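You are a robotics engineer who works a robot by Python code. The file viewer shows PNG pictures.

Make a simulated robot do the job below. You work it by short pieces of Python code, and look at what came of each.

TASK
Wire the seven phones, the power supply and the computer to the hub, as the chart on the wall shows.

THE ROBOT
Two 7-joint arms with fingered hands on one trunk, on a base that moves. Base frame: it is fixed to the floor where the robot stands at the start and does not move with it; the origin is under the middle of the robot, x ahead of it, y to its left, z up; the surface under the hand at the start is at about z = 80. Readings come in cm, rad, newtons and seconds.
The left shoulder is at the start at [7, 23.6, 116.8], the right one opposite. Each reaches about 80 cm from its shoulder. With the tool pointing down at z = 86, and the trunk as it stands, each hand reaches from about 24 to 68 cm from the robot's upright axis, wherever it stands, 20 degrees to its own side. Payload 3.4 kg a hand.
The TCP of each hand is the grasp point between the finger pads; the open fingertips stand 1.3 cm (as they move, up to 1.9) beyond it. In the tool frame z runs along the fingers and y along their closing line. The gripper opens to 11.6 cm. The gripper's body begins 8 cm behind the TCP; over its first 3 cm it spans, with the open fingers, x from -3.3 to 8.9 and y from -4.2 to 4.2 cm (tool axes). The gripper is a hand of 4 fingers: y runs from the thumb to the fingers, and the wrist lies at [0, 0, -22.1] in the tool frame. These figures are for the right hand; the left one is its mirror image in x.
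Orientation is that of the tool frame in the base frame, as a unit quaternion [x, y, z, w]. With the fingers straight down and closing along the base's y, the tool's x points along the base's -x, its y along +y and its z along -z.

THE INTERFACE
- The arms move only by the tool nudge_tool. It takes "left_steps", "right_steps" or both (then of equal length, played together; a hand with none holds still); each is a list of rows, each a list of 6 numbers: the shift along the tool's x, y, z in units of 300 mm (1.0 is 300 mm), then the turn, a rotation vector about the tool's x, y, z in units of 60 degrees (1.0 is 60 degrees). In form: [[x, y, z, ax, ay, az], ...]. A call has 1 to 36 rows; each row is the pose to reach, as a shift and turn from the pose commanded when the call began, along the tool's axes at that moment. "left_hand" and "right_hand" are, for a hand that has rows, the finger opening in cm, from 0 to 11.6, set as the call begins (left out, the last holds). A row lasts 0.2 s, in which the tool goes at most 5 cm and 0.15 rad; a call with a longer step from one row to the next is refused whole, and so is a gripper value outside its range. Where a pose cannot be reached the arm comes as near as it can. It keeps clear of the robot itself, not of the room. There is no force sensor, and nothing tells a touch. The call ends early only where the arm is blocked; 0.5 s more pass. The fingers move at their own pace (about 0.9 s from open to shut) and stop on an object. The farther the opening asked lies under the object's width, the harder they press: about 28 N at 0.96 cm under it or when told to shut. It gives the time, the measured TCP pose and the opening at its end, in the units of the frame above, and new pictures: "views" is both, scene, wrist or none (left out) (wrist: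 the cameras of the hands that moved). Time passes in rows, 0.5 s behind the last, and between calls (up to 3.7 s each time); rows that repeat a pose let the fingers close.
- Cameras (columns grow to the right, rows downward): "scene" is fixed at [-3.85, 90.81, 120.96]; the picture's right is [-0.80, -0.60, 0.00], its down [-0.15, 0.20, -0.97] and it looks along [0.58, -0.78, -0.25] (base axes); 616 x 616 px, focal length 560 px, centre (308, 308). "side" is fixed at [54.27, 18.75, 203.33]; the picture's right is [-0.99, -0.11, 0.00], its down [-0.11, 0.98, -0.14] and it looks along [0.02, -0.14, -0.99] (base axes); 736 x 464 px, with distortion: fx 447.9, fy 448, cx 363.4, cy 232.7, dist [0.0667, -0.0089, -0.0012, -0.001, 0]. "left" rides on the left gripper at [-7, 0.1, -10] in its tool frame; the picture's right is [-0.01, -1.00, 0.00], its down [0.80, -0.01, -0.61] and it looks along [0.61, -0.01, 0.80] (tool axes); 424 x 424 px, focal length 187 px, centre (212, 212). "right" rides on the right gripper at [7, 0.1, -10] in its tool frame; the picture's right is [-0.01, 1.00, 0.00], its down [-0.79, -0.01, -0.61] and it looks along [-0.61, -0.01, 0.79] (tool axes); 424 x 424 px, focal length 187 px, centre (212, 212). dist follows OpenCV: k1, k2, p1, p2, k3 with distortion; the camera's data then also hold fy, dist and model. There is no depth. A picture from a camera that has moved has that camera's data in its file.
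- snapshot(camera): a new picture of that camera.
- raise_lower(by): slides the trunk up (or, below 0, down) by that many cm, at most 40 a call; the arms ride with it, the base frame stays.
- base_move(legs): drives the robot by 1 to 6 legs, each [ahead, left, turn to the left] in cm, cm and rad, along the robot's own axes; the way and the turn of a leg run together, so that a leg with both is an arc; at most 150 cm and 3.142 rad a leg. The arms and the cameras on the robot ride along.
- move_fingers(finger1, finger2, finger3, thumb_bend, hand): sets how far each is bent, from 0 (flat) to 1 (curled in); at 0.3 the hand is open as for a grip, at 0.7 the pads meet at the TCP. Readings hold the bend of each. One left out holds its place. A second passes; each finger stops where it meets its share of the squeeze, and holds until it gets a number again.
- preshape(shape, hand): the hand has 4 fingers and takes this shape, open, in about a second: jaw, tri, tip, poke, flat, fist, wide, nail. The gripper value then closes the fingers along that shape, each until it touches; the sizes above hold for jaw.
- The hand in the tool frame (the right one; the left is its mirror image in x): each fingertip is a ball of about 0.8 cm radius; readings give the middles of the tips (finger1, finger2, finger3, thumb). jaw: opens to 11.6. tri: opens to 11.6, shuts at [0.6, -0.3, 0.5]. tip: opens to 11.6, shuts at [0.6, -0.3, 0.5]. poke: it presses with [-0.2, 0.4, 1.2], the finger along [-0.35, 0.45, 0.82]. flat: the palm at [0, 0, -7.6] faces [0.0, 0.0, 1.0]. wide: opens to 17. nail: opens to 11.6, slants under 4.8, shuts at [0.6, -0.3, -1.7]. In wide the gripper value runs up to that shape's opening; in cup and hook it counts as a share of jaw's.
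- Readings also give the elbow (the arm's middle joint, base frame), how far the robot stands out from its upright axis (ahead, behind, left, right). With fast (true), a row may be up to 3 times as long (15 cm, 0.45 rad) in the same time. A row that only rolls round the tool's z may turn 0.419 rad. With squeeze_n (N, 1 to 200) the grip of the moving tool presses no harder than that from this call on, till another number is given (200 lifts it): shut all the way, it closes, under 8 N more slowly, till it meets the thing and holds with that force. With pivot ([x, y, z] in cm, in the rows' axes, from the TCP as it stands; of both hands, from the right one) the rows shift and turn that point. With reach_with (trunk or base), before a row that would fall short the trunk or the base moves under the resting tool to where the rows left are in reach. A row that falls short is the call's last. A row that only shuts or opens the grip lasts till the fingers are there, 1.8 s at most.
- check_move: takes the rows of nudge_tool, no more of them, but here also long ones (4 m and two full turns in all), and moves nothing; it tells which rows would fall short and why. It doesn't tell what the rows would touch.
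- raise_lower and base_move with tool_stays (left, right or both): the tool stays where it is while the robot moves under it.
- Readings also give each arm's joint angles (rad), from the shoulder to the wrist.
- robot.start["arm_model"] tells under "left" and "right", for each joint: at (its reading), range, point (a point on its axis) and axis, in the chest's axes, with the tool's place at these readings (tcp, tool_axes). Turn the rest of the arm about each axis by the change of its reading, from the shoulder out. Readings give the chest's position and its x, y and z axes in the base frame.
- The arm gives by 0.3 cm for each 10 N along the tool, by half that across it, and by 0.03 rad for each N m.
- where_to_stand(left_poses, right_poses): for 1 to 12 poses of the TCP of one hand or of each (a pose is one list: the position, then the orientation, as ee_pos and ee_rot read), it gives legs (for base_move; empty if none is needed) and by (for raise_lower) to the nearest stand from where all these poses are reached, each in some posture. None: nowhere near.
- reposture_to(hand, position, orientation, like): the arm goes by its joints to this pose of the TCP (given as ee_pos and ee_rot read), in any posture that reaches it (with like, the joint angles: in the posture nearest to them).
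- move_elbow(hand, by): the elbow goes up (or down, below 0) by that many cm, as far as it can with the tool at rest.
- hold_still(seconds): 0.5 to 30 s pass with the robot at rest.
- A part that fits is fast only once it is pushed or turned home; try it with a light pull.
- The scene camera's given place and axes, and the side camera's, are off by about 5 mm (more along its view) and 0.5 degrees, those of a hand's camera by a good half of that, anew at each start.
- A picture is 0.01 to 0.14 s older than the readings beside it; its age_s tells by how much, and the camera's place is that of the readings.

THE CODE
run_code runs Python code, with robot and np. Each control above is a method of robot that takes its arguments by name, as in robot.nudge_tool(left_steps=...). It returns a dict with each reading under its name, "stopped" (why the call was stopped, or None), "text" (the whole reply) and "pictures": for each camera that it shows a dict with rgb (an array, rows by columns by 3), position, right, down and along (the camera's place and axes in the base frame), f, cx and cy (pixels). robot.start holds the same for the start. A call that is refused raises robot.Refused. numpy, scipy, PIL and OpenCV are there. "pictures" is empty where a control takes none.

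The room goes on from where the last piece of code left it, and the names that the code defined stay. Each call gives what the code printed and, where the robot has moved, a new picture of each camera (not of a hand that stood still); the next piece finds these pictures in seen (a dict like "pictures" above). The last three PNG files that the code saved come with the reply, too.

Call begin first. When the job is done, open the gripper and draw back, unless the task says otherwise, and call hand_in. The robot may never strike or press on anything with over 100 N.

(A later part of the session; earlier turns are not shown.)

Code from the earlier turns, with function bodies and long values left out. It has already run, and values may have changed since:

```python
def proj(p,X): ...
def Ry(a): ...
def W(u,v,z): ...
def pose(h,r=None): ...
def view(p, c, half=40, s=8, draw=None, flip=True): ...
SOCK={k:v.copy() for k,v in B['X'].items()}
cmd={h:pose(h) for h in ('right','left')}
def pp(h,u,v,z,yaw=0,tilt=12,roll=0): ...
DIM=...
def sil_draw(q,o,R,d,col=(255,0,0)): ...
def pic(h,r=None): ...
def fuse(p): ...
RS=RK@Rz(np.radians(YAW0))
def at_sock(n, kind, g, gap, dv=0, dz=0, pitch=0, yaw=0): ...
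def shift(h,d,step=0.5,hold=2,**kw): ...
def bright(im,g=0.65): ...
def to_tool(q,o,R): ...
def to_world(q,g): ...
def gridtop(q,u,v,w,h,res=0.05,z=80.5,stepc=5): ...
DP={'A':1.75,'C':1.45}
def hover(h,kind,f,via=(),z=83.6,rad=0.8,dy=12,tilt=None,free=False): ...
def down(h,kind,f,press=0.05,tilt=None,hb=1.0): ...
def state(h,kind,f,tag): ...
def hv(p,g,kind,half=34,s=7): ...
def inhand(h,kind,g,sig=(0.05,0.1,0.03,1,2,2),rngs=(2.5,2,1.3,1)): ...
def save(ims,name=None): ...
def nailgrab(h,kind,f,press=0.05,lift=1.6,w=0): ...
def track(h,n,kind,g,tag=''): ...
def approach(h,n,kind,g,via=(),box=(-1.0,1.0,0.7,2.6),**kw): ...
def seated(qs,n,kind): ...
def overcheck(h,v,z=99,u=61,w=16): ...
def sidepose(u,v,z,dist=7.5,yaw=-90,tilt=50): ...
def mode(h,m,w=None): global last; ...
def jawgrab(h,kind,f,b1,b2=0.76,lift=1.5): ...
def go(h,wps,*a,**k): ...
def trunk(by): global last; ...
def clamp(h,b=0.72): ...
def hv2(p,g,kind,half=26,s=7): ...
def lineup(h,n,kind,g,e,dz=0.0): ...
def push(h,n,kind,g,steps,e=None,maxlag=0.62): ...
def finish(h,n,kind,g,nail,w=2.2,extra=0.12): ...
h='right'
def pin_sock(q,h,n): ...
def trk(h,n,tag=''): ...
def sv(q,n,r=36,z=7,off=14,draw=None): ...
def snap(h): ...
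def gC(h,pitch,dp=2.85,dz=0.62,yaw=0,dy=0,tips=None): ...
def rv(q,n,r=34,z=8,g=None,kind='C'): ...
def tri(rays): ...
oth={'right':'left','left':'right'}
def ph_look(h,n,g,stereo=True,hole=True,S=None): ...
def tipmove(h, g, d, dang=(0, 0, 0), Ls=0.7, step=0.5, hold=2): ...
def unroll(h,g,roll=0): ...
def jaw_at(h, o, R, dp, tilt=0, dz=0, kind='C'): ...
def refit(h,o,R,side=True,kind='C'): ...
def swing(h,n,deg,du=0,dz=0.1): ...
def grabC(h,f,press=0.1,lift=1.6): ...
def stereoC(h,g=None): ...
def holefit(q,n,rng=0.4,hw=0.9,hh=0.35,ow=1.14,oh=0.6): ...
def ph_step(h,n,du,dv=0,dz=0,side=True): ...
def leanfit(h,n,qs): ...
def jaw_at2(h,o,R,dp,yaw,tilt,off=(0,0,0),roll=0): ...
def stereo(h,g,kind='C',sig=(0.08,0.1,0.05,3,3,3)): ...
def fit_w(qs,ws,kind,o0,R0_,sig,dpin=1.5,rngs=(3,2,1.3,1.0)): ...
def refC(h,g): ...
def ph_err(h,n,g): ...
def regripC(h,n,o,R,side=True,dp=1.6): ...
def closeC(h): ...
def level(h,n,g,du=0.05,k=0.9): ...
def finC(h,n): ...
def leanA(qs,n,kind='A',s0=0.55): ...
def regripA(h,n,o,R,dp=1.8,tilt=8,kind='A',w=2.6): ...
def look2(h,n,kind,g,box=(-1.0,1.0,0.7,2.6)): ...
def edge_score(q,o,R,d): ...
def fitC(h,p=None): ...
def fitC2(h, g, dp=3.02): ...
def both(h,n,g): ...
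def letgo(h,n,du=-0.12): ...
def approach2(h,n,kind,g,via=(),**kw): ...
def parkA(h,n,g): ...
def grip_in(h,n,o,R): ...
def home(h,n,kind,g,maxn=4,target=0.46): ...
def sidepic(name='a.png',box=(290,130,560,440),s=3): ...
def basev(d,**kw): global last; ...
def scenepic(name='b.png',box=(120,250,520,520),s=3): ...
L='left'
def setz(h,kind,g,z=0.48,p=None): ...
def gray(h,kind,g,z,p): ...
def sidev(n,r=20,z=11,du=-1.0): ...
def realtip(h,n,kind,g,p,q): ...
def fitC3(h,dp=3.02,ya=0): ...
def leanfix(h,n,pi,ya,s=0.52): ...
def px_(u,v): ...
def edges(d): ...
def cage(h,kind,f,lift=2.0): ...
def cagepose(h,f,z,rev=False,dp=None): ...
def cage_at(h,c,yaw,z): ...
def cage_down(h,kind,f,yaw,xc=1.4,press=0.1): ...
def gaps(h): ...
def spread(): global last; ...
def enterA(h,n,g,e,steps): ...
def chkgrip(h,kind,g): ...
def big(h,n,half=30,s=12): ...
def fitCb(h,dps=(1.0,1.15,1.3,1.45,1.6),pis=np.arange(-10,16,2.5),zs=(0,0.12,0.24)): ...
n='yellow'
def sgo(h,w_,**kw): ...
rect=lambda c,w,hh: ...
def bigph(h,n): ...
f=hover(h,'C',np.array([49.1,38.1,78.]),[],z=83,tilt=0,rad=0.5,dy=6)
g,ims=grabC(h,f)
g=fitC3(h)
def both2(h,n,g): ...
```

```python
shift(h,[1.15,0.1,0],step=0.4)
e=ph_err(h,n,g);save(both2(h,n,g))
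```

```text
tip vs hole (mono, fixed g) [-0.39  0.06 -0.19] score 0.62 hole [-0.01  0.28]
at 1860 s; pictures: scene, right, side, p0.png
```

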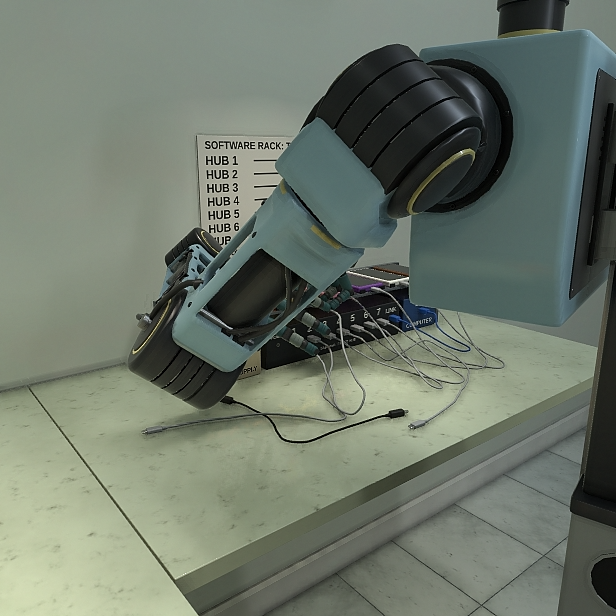

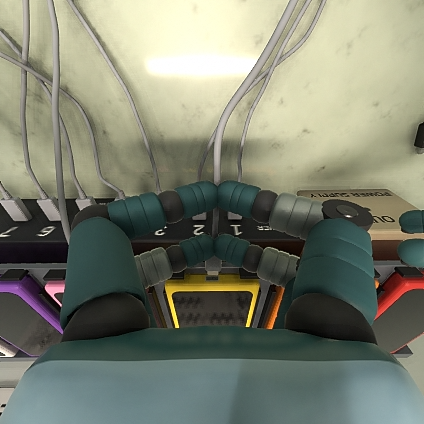

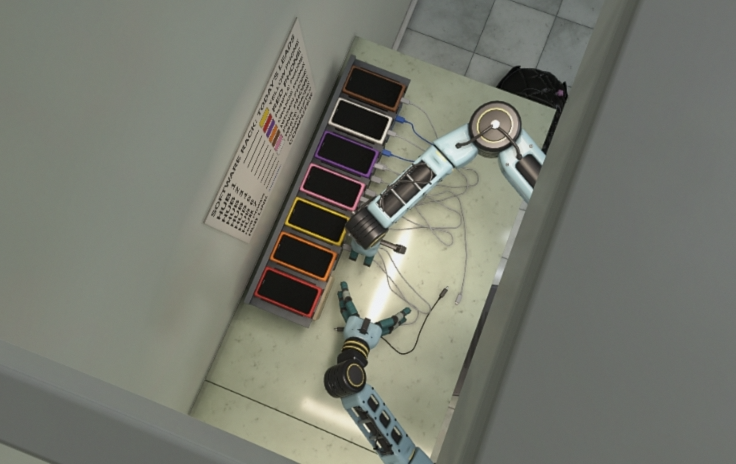

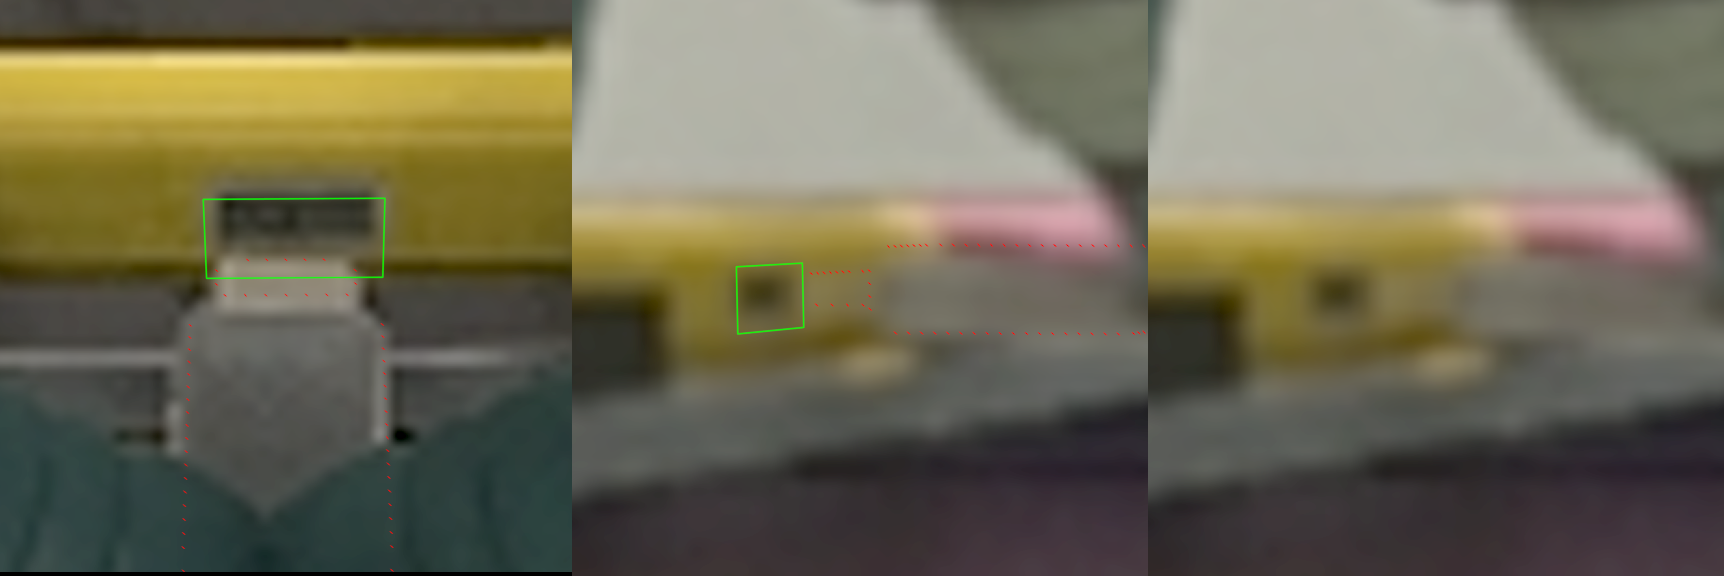

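```python
ims=[ph_step(h,n,0.35,-0.05,0.03),ph_step(h,n,0.2),ph_step(h,n,0.15)];save(ims)
```

```text
pinch [-3.74  0.04  0.57] cmd [-3.82  0.12  0.6 ] lag [-0.08  0.08  0.03] gap -0.37
pinch [-3.57  0.14  0.56] cmd [-3.62  0.12  0.6 ] lag [-0.05 -0.02  0.05] gap -0.37
pinch [-3.49  0.12  0.56] cmd [-3.47  0.12  0.6 ] lag [ 0.02 -0.    0.04] gap -0.37
at 1862 s; pictures: scene, right, side, p1.png
```

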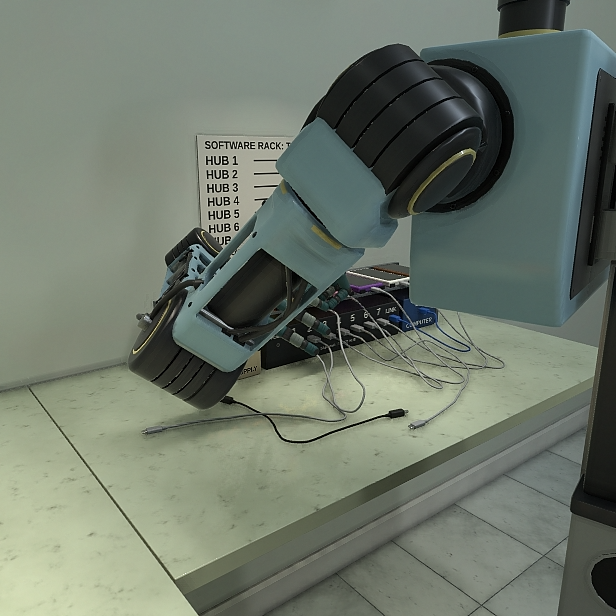

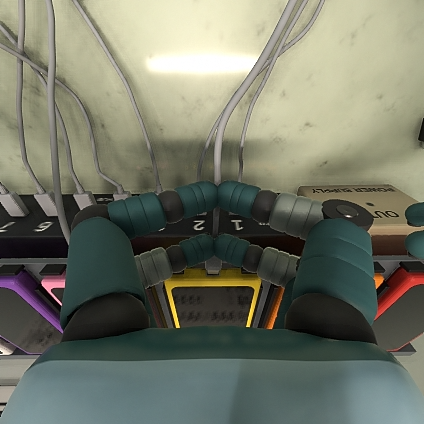

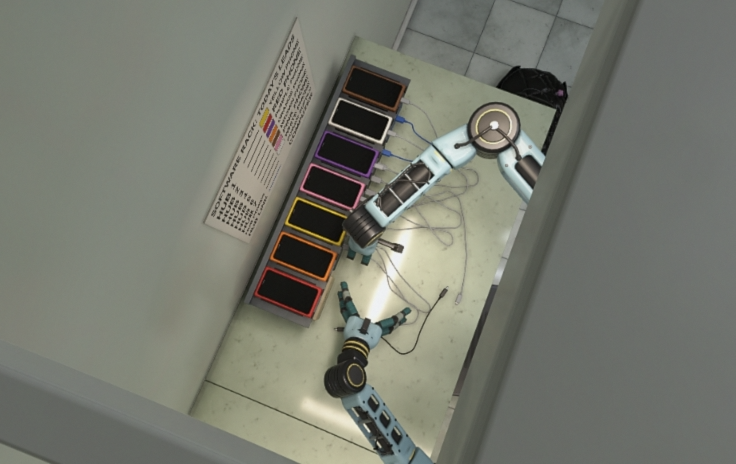

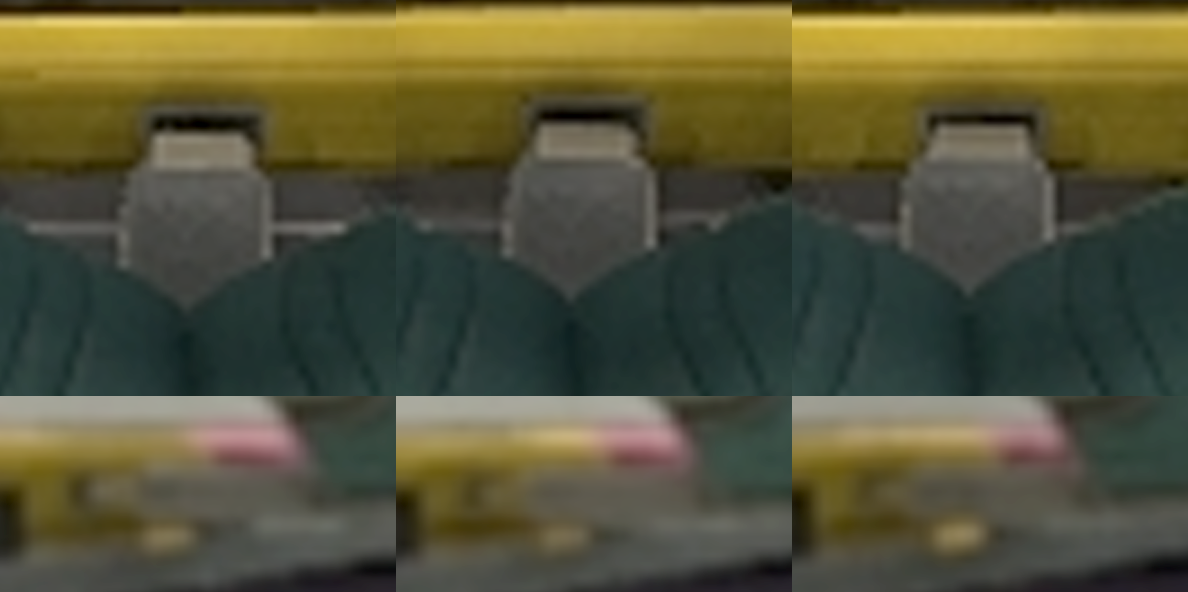

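```python
ims=[ph_step(h,n,0.12,-0.03,0.0),ph_step(h,n,0.12)];save(ims)
```

```text
pinch [-3.42  0.04  0.55] cmd [-3.35  0.09  0.6 ] lag [0.07 0.05 0.06] gap -0.37
pinch [-3.42  0.06  0.56] cmd [-3.23  0.09  0.6 ] lag [0.19 0.02 0.05] gap -0.37
at 1863 s; pictures: scene, side, p2.png
```

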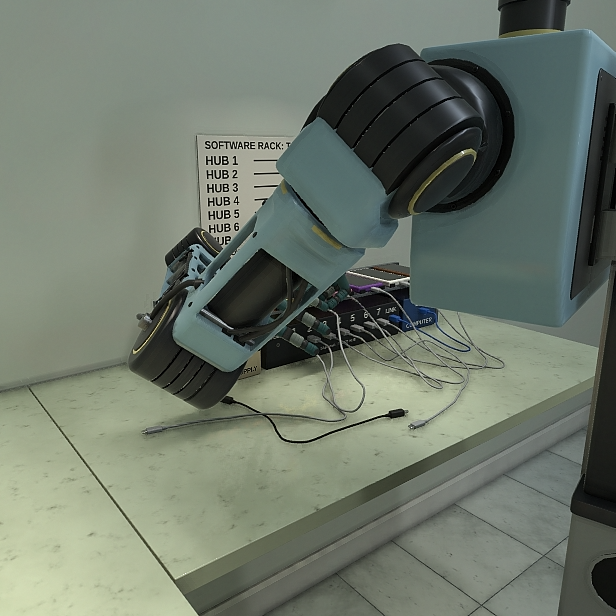

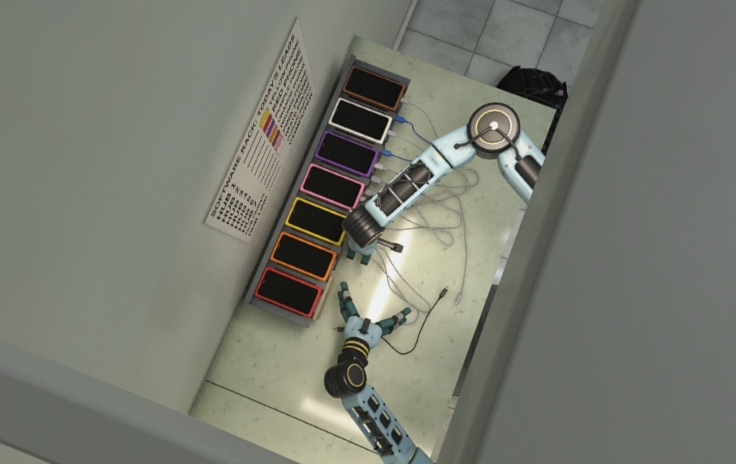

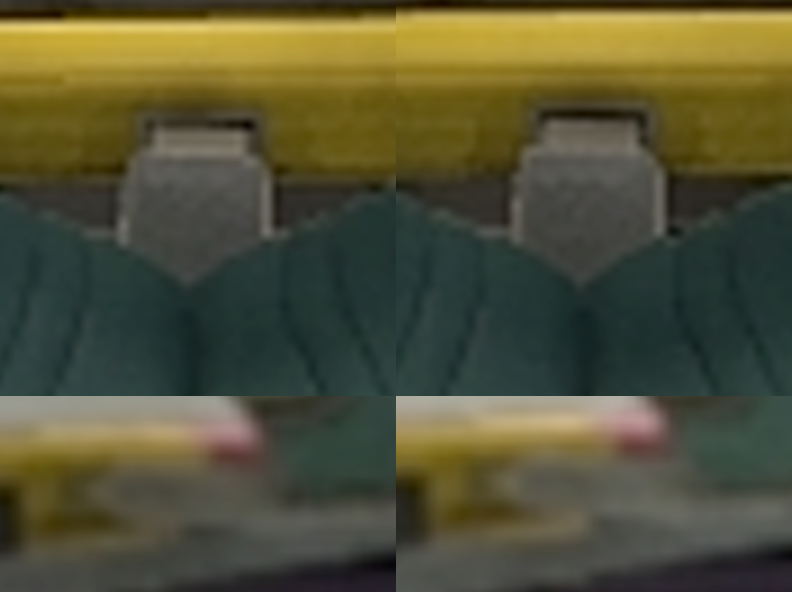

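```python
ims=[bigph(h,n)]
ph_step(h,n,0.08,0,0.04,False);ims.append(bigph(h,n));save(ims)
```

```text
pinch [-3.38  0.02  0.6 ] cmd [-3.15  0.09  0.64] lag [0.23 0.07 0.05] gap -0.37
at 1864 s; pictures: scene, side, p3.png
```

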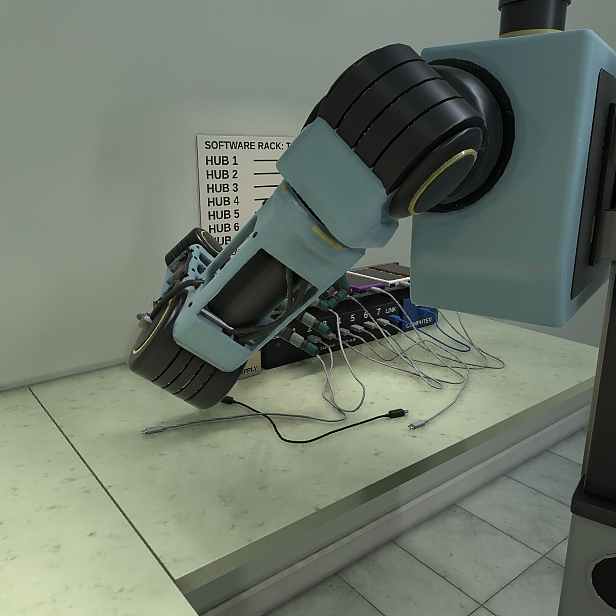

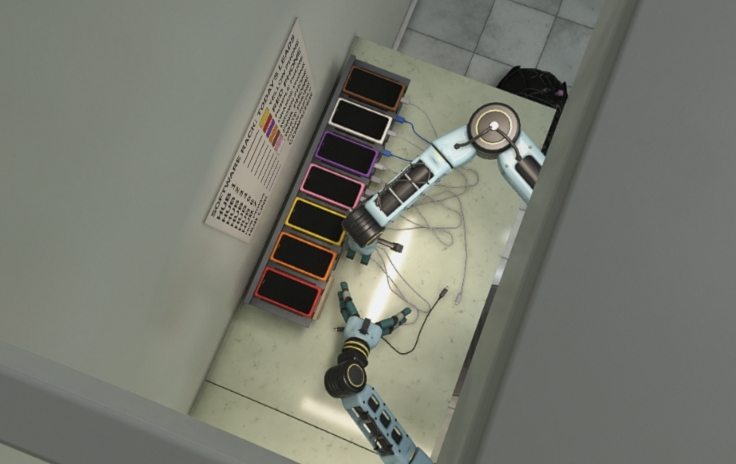

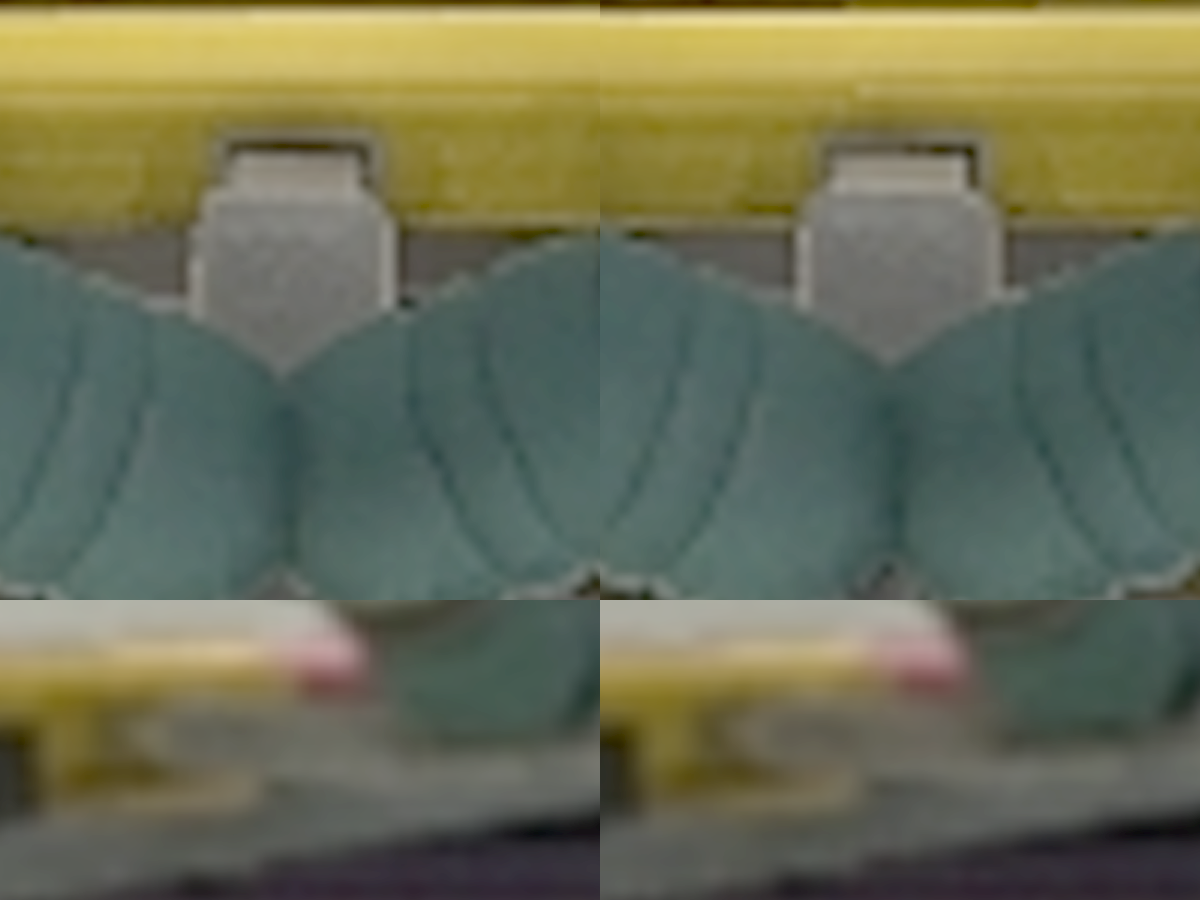

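```python
ph_step(h,n,0.0,-0.09,0.0,False);ims=[bigph(h,n)]
ph_step(h,n,0.06,0,-0.04,False);ims.append(bigph(h,n));save(ims)
```

```text
pinch [-3.35  0.03  0.56] cmd [-3.15 -0.    0.64] lag [ 0.2  -0.03  0.09] gap -0.37
pinch [-3.34  0.01  0.59] cmd [-3.09 -0.    0.6 ] lag [ 0.25 -0.01  0.02] gap -0.37
at 1865 s; pictures: scene, side, p4.png
```

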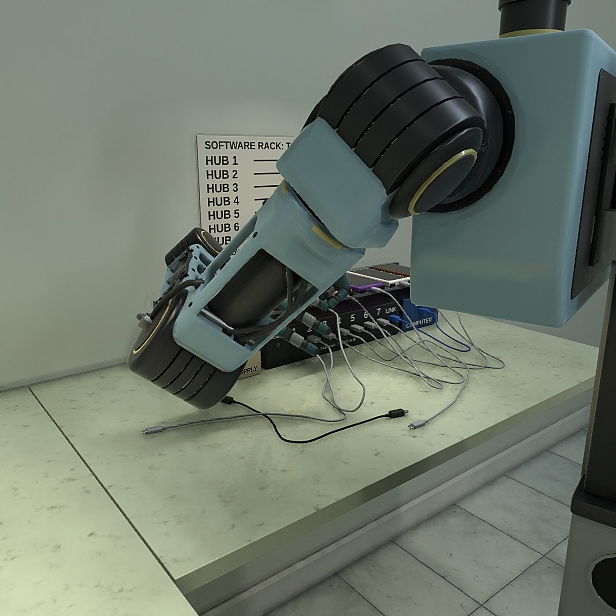

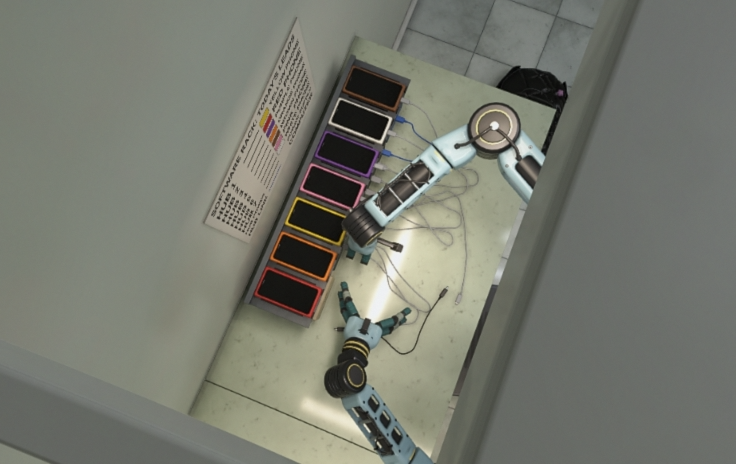

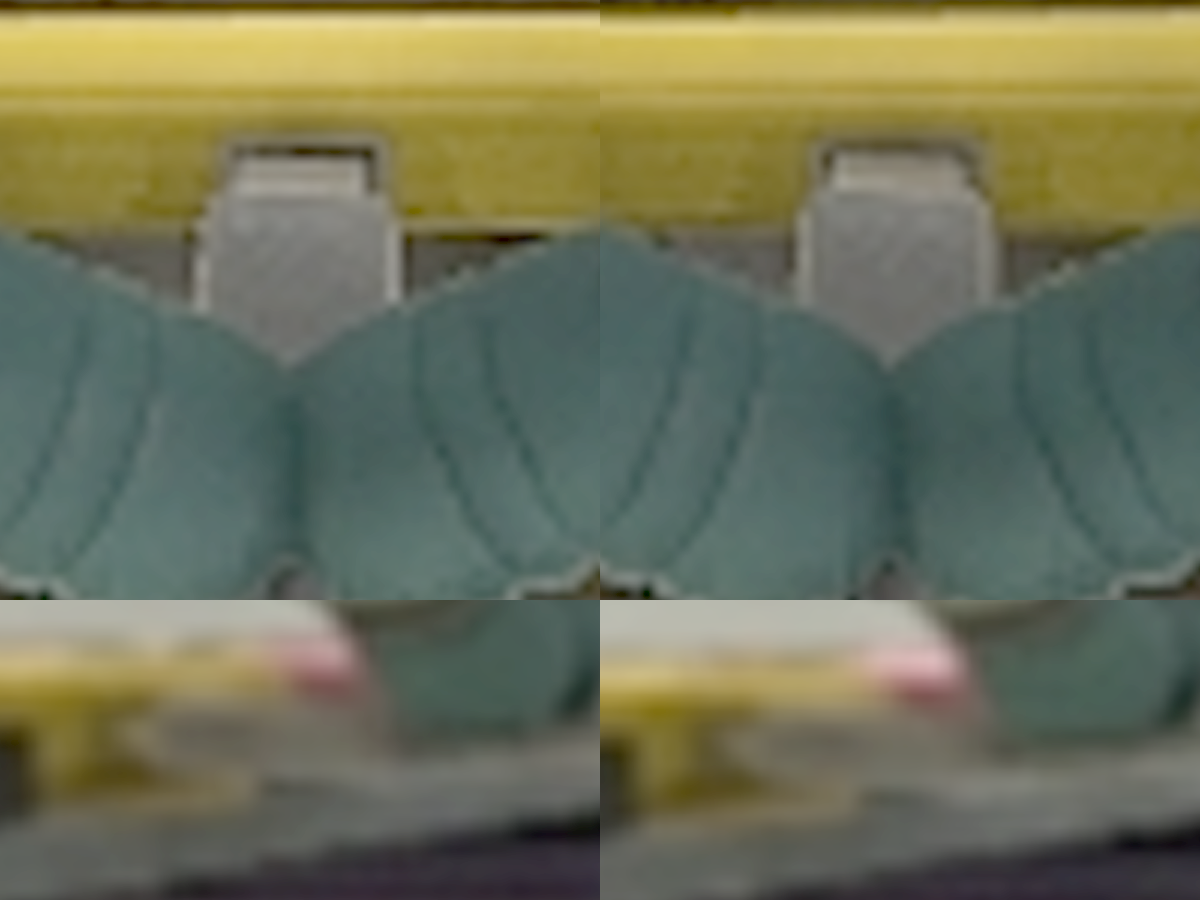

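```python
o,R,ims=letgo(h,n,du=-0.16);save(ims)
```

```text
(5, 0, 0, 0.75, 0.12)
fit: shift [-0.17  -0.133  0.351] roll,pitch,yaw [-7.3 -2.2 -2. ] n [55, 37] med px 0.21
tip [-0.25 -0.02  0.43] roll,pitch,yaw [-7.1  7.4 -1.9]
at 1870 s; pictures: scene, right, side, p5.png
```

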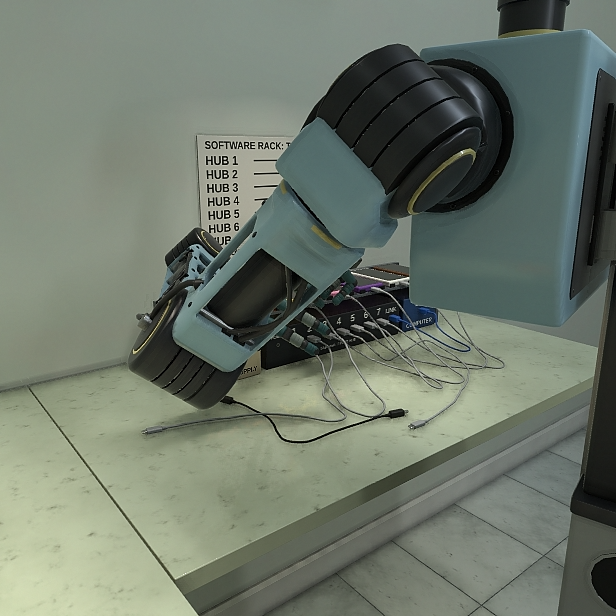

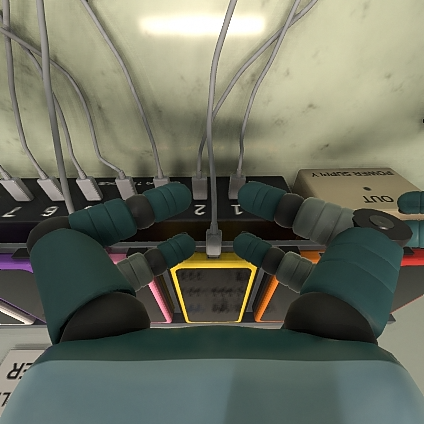

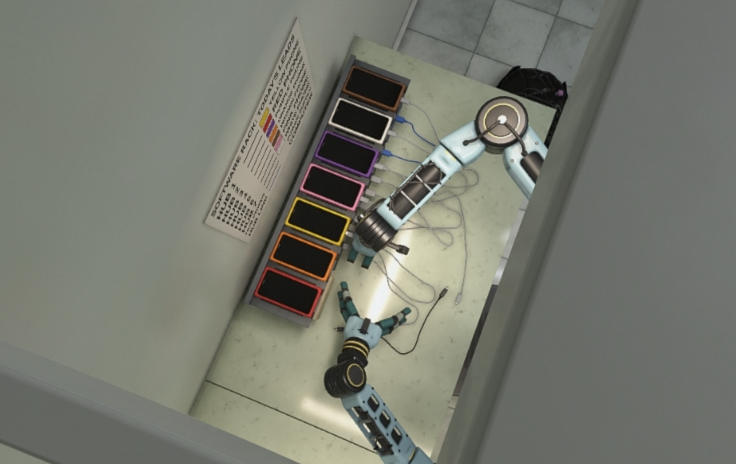

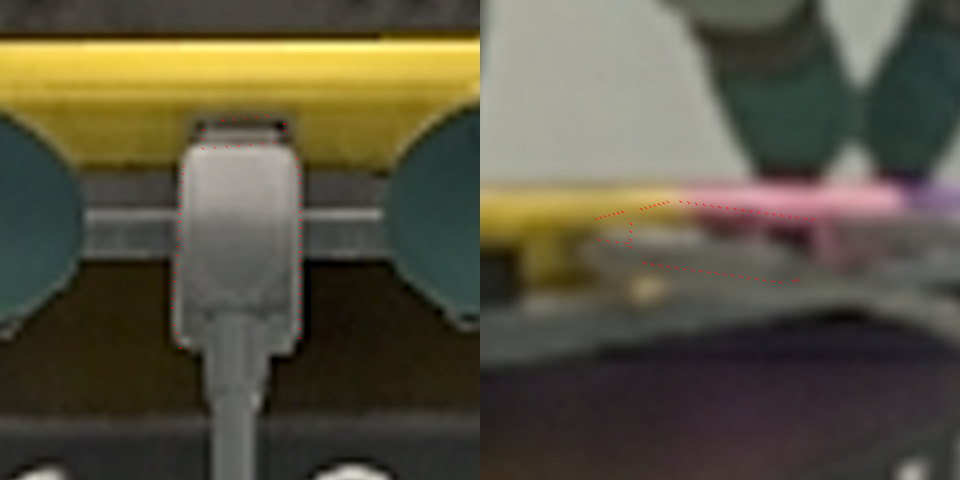

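```python
o,R,ims=leanfix(h,n,9,-1,s=0.55);save(ims)
```

```text
fit: shift [ 0.008  0.043 -0.005] roll,pitch,yaw [0.  3.3 1.3] n [52, 41] med px 0.34
tip [0.16 0.04 0.09] roll,pitch,yaw [-0.2  5.7  0.3]
at 1870 s; pictures: p6.png
```

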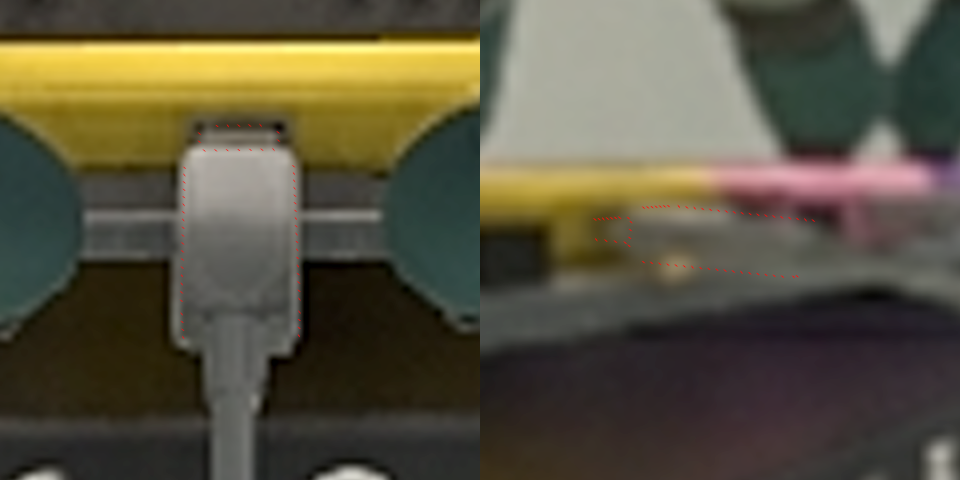

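```python
R=RS@Ry(np.radians(-9));o=W(*SOCK[n])+RS@np.array([0.15,0.04,0.08])-R[:,0]*0.7
g,e,ims=regripC(h,n,o,R)
q2=fuse(snap(L));save(ims+[bright(view(q2,proj(q2,o-R[:,0])[0],24,10,sil_draw(q2,o,R,DIM['C'])),.7)])
```

```text
in hand: shift [-0.146  0.05   0.001] roll,pitch,yaw [-0.1  0.1 -1.3] n 37 med px 0.31
 pinch in plug [-1.5  -0.1   0.81]
in hand: shift [ 0.034 -0.017  0.138] roll,pitch,yaw [0.1 3.8 1.3] n 58 med px 0.46
 pinch in plug [-1.58 -0.03 -0.33]
at 1877 s; pictures: scene, right, side, p0.png
```

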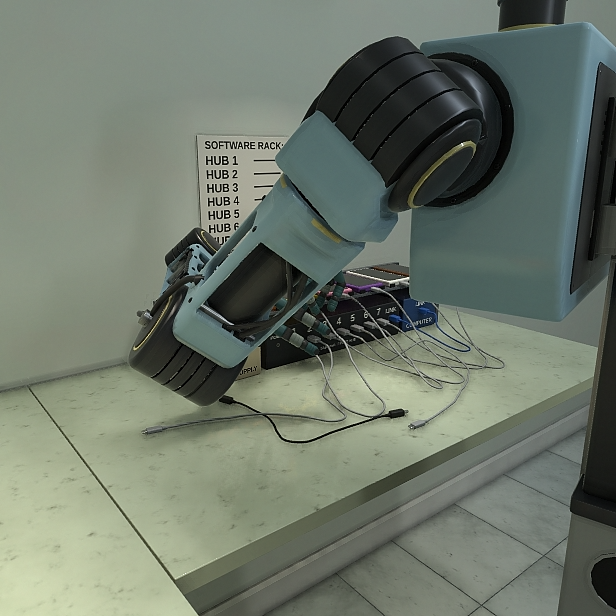

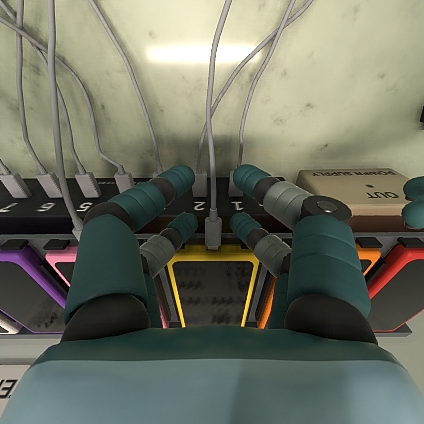

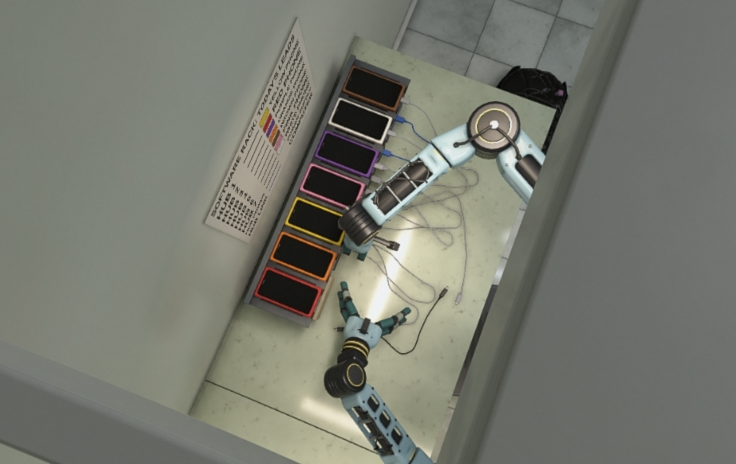

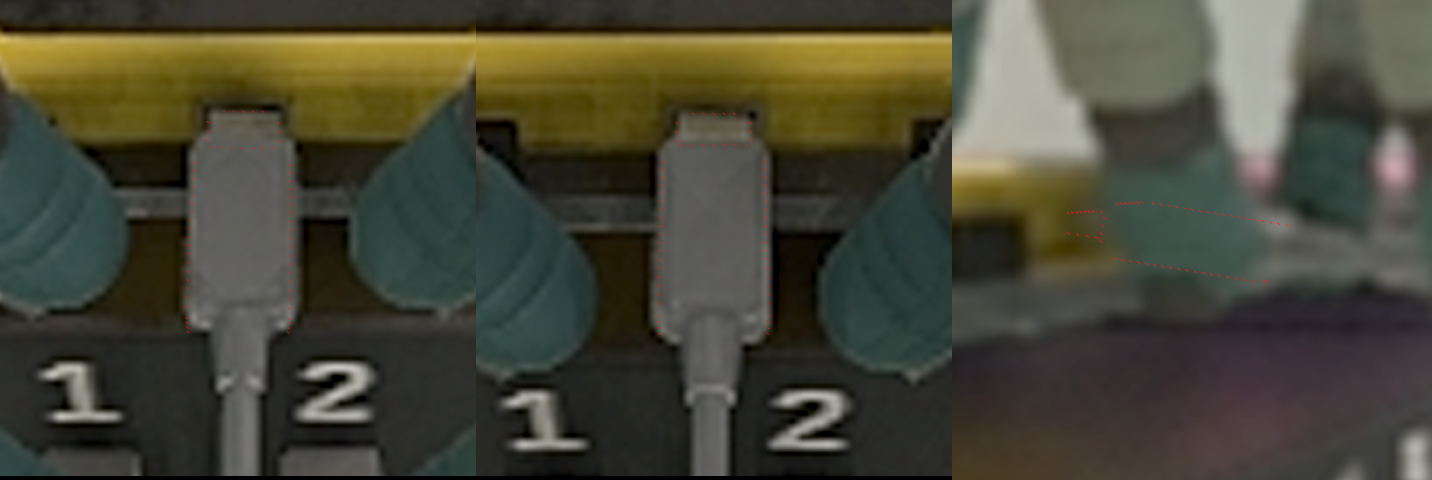

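```python
p=pic(h);q=fuse(p);g=to_tool(q,o,R);t=p['tips'];print((g[1].T@((t[1]+t[2])/2-g[0])).round(2))
closeC(h);a=ph_step(h,n,0,0,0,True)
level(h,n,g)
b=ph_step(h,n,0,0,0,True);save([a,b])
```

```text
[-1.71  0.   -0.05]
 gaps 0.52 -0.78
pinch [-2.21  0.1  -0.21] cmd [-2.19  0.16 -0.24] lag [ 0.02  0.05 -0.03] gap 0.52
 levelling [9.  0.1]
pinch [-2.2   0.12 -0.  ] cmd [-2.15  0.16  0.07] lag [0.05 0.04 0.07] gap 0.52
at 1883 s; pictures: scene, right, side, p1.png
```

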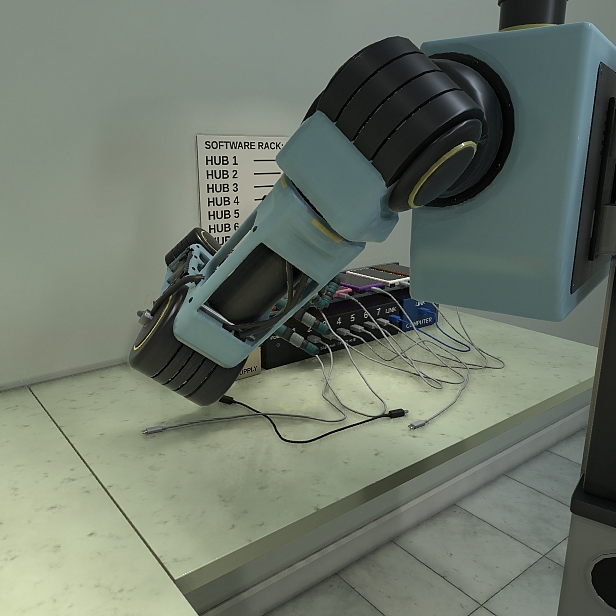

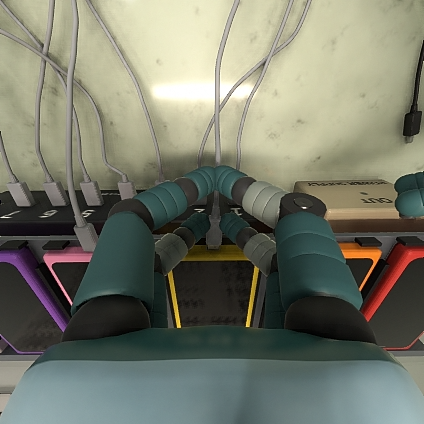

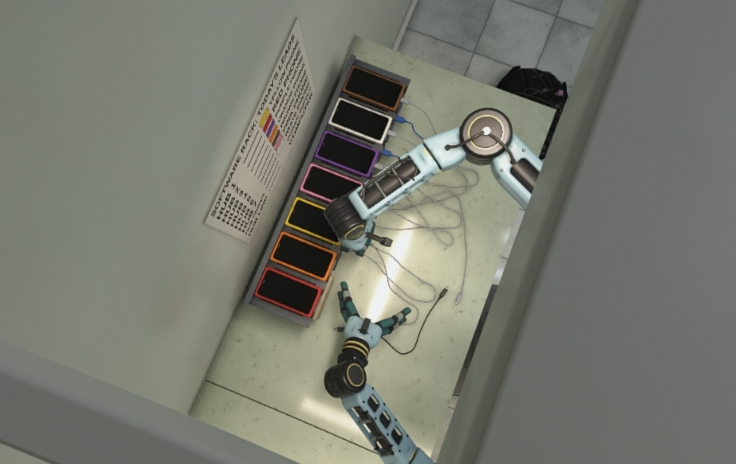

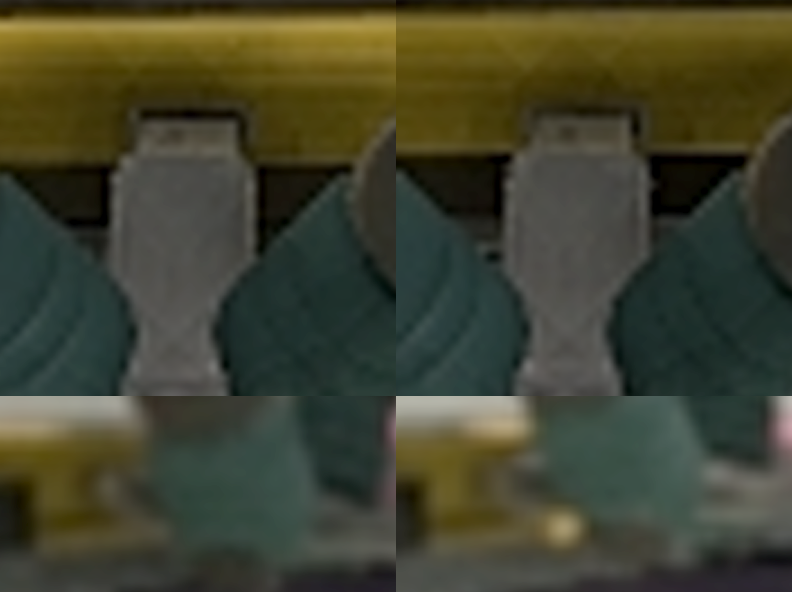

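```python
ims=[ph_step(h,n,0.15,-0.12,0,False)]+[ph_step(h,n,0.15,0,0,False) for k in range(3)];save(ims)
```

```text
pinch [-2.19  0.08  0.03] cmd [-2.    0.04  0.07] lag [ 0.19 -0.04  0.04] gap 0.52
pinch [-2.17  0.13  0.13] cmd [-1.85  0.04  0.07] lag [ 0.32 -0.09 -0.07] gap 0.52
pinch [-2.04  0.03  0.14] cmd [-1.7   0.04  0.07] lag [ 0.34  0.02 -0.07] gap 0.52
pinch [-1.99  0.09  0.08] cmd [-1.55  0.04  0.07] lag [ 0.44 -0.05 -0.02] gap 0.52
at 1886 s; pictures: scene, side, p2.png
```

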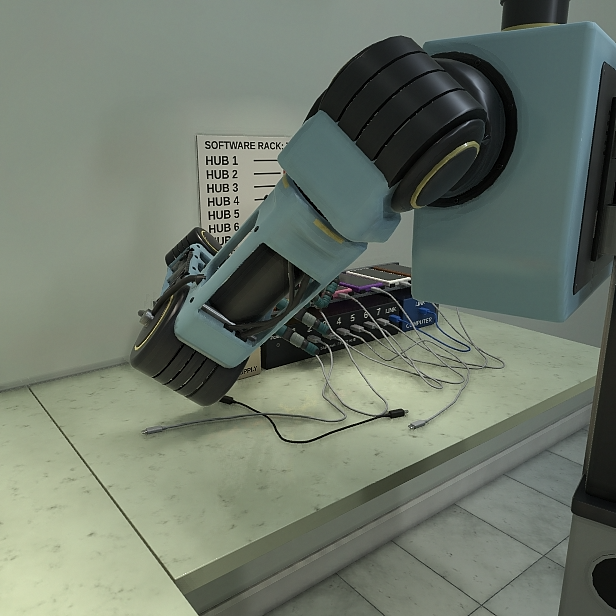

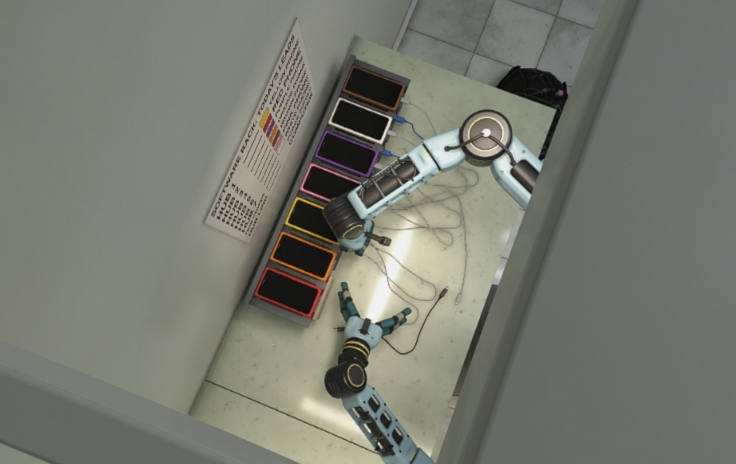

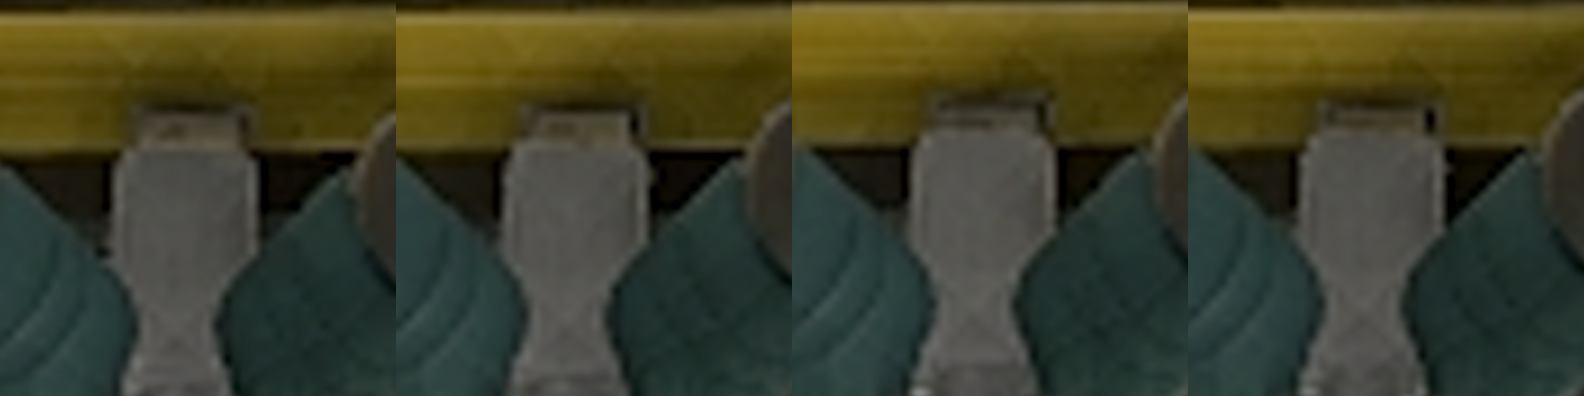

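```python
ims=[ph_step(h,n,0.15,-0.04,0,False)]+[ph_step(h,n,0.15,0,0,False) for k in range(2)];save(ims)
```

```text
pinch [-1.68  0.1   0.08] cmd [-1.4   0.    0.07] lag [ 0.27 -0.1  -0.01] gap 0.52
pinch [-1.66  0.09  0.1 ] cmd [-1.25  0.    0.07] lag [ 0.4  -0.09 -0.04] gap 0.52
pinch [-1.65  0.08  0.11] cmd [-1.1   0.    0.07] lag [ 0.55 -0.08 -0.05] gap 0.52
at 1887 s; pictures: scene, right, side, p3.png
```

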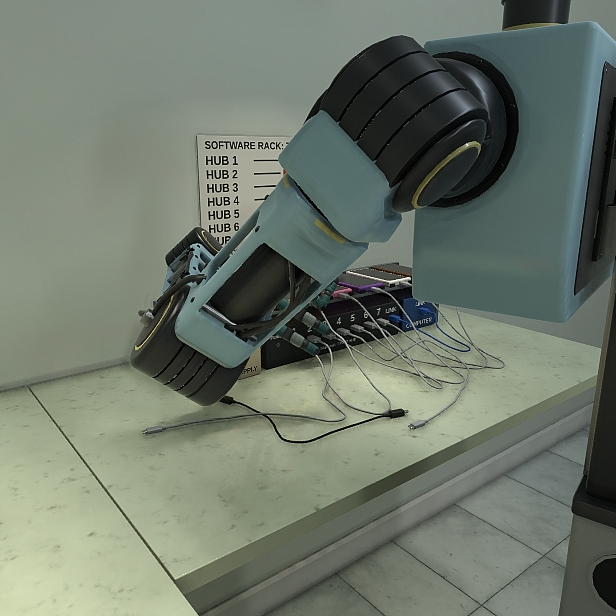

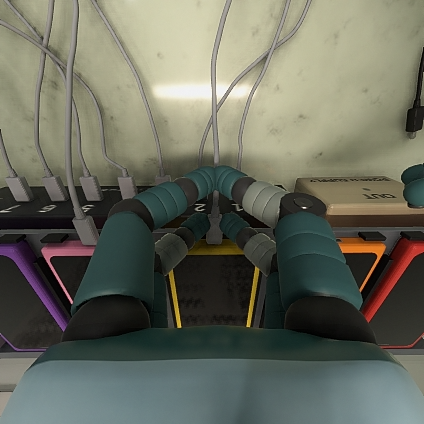

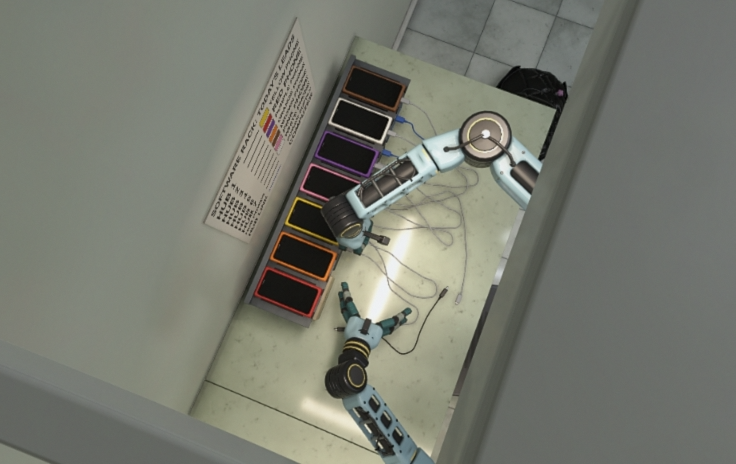

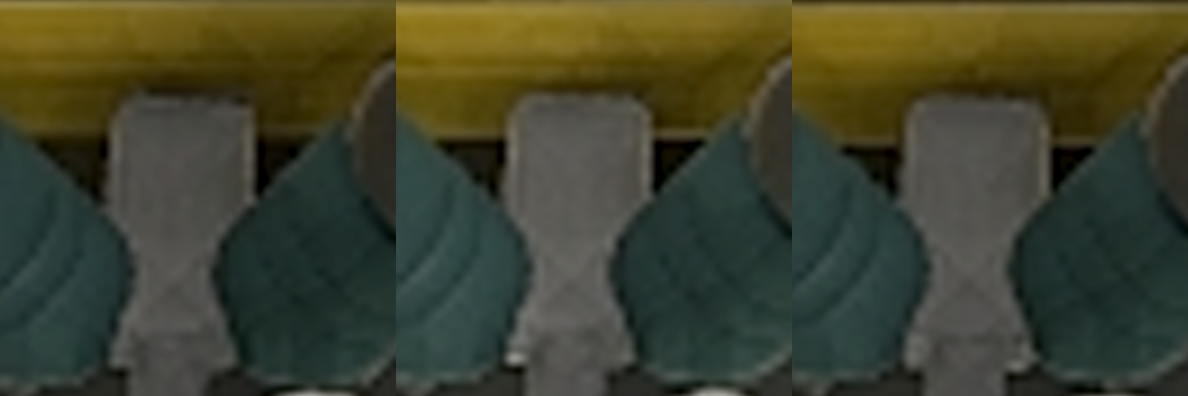

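```python
ims=finC(h,n);save(ims)
cmd[L]=pose(L)
sgo(L,[sidepose(44,26,97,16),pp(L,42,60,102,-70,30)],astep=0.14);sgo(L,[pp(L,32,66,106,0,20)],astep=0.14)
sgo(h,[pp(h,53,22,98,0,0),pp(h,47,34,100,0,0)],astep=0.14,w=8)
q=fuse(pic(h));save([bright(gridtop(q,42,38,46,30,0.04,z=80.5),.8)])
```

```text
pinch [-1.69  0.02  0.12] cmd [-1.85  0.    0.07] lag [-0.15 -0.02 -0.05] gap 0.52
pinch [-1.65 -0.03  0.17] cmd [-1.65  0.    0.07] lag [ 0.01  0.03 -0.1 ] gap 2.83
pinch [-2.09 -0.07  2.91] cmd [-2.15  0.    2.87] lag [-0.05  0.06 -0.05] gap 2.83
left pinch [ 41.933  60.167 102.105] err [-0.081  0.159  0.096] deg [-0.37  0.25  0.37]
left pinch [ 31.952  65.946 105.874] err [-0.048 -0.057 -0.125] deg [0.16 0.03 0.11]
right pinch [ 47.173  34.114 100.013] err [0.174 0.112 0.02 ] deg [-0.14  0.21  0.09]
at 1902 s; pictures: scene, right, left, side, p4.png, p5.png
```

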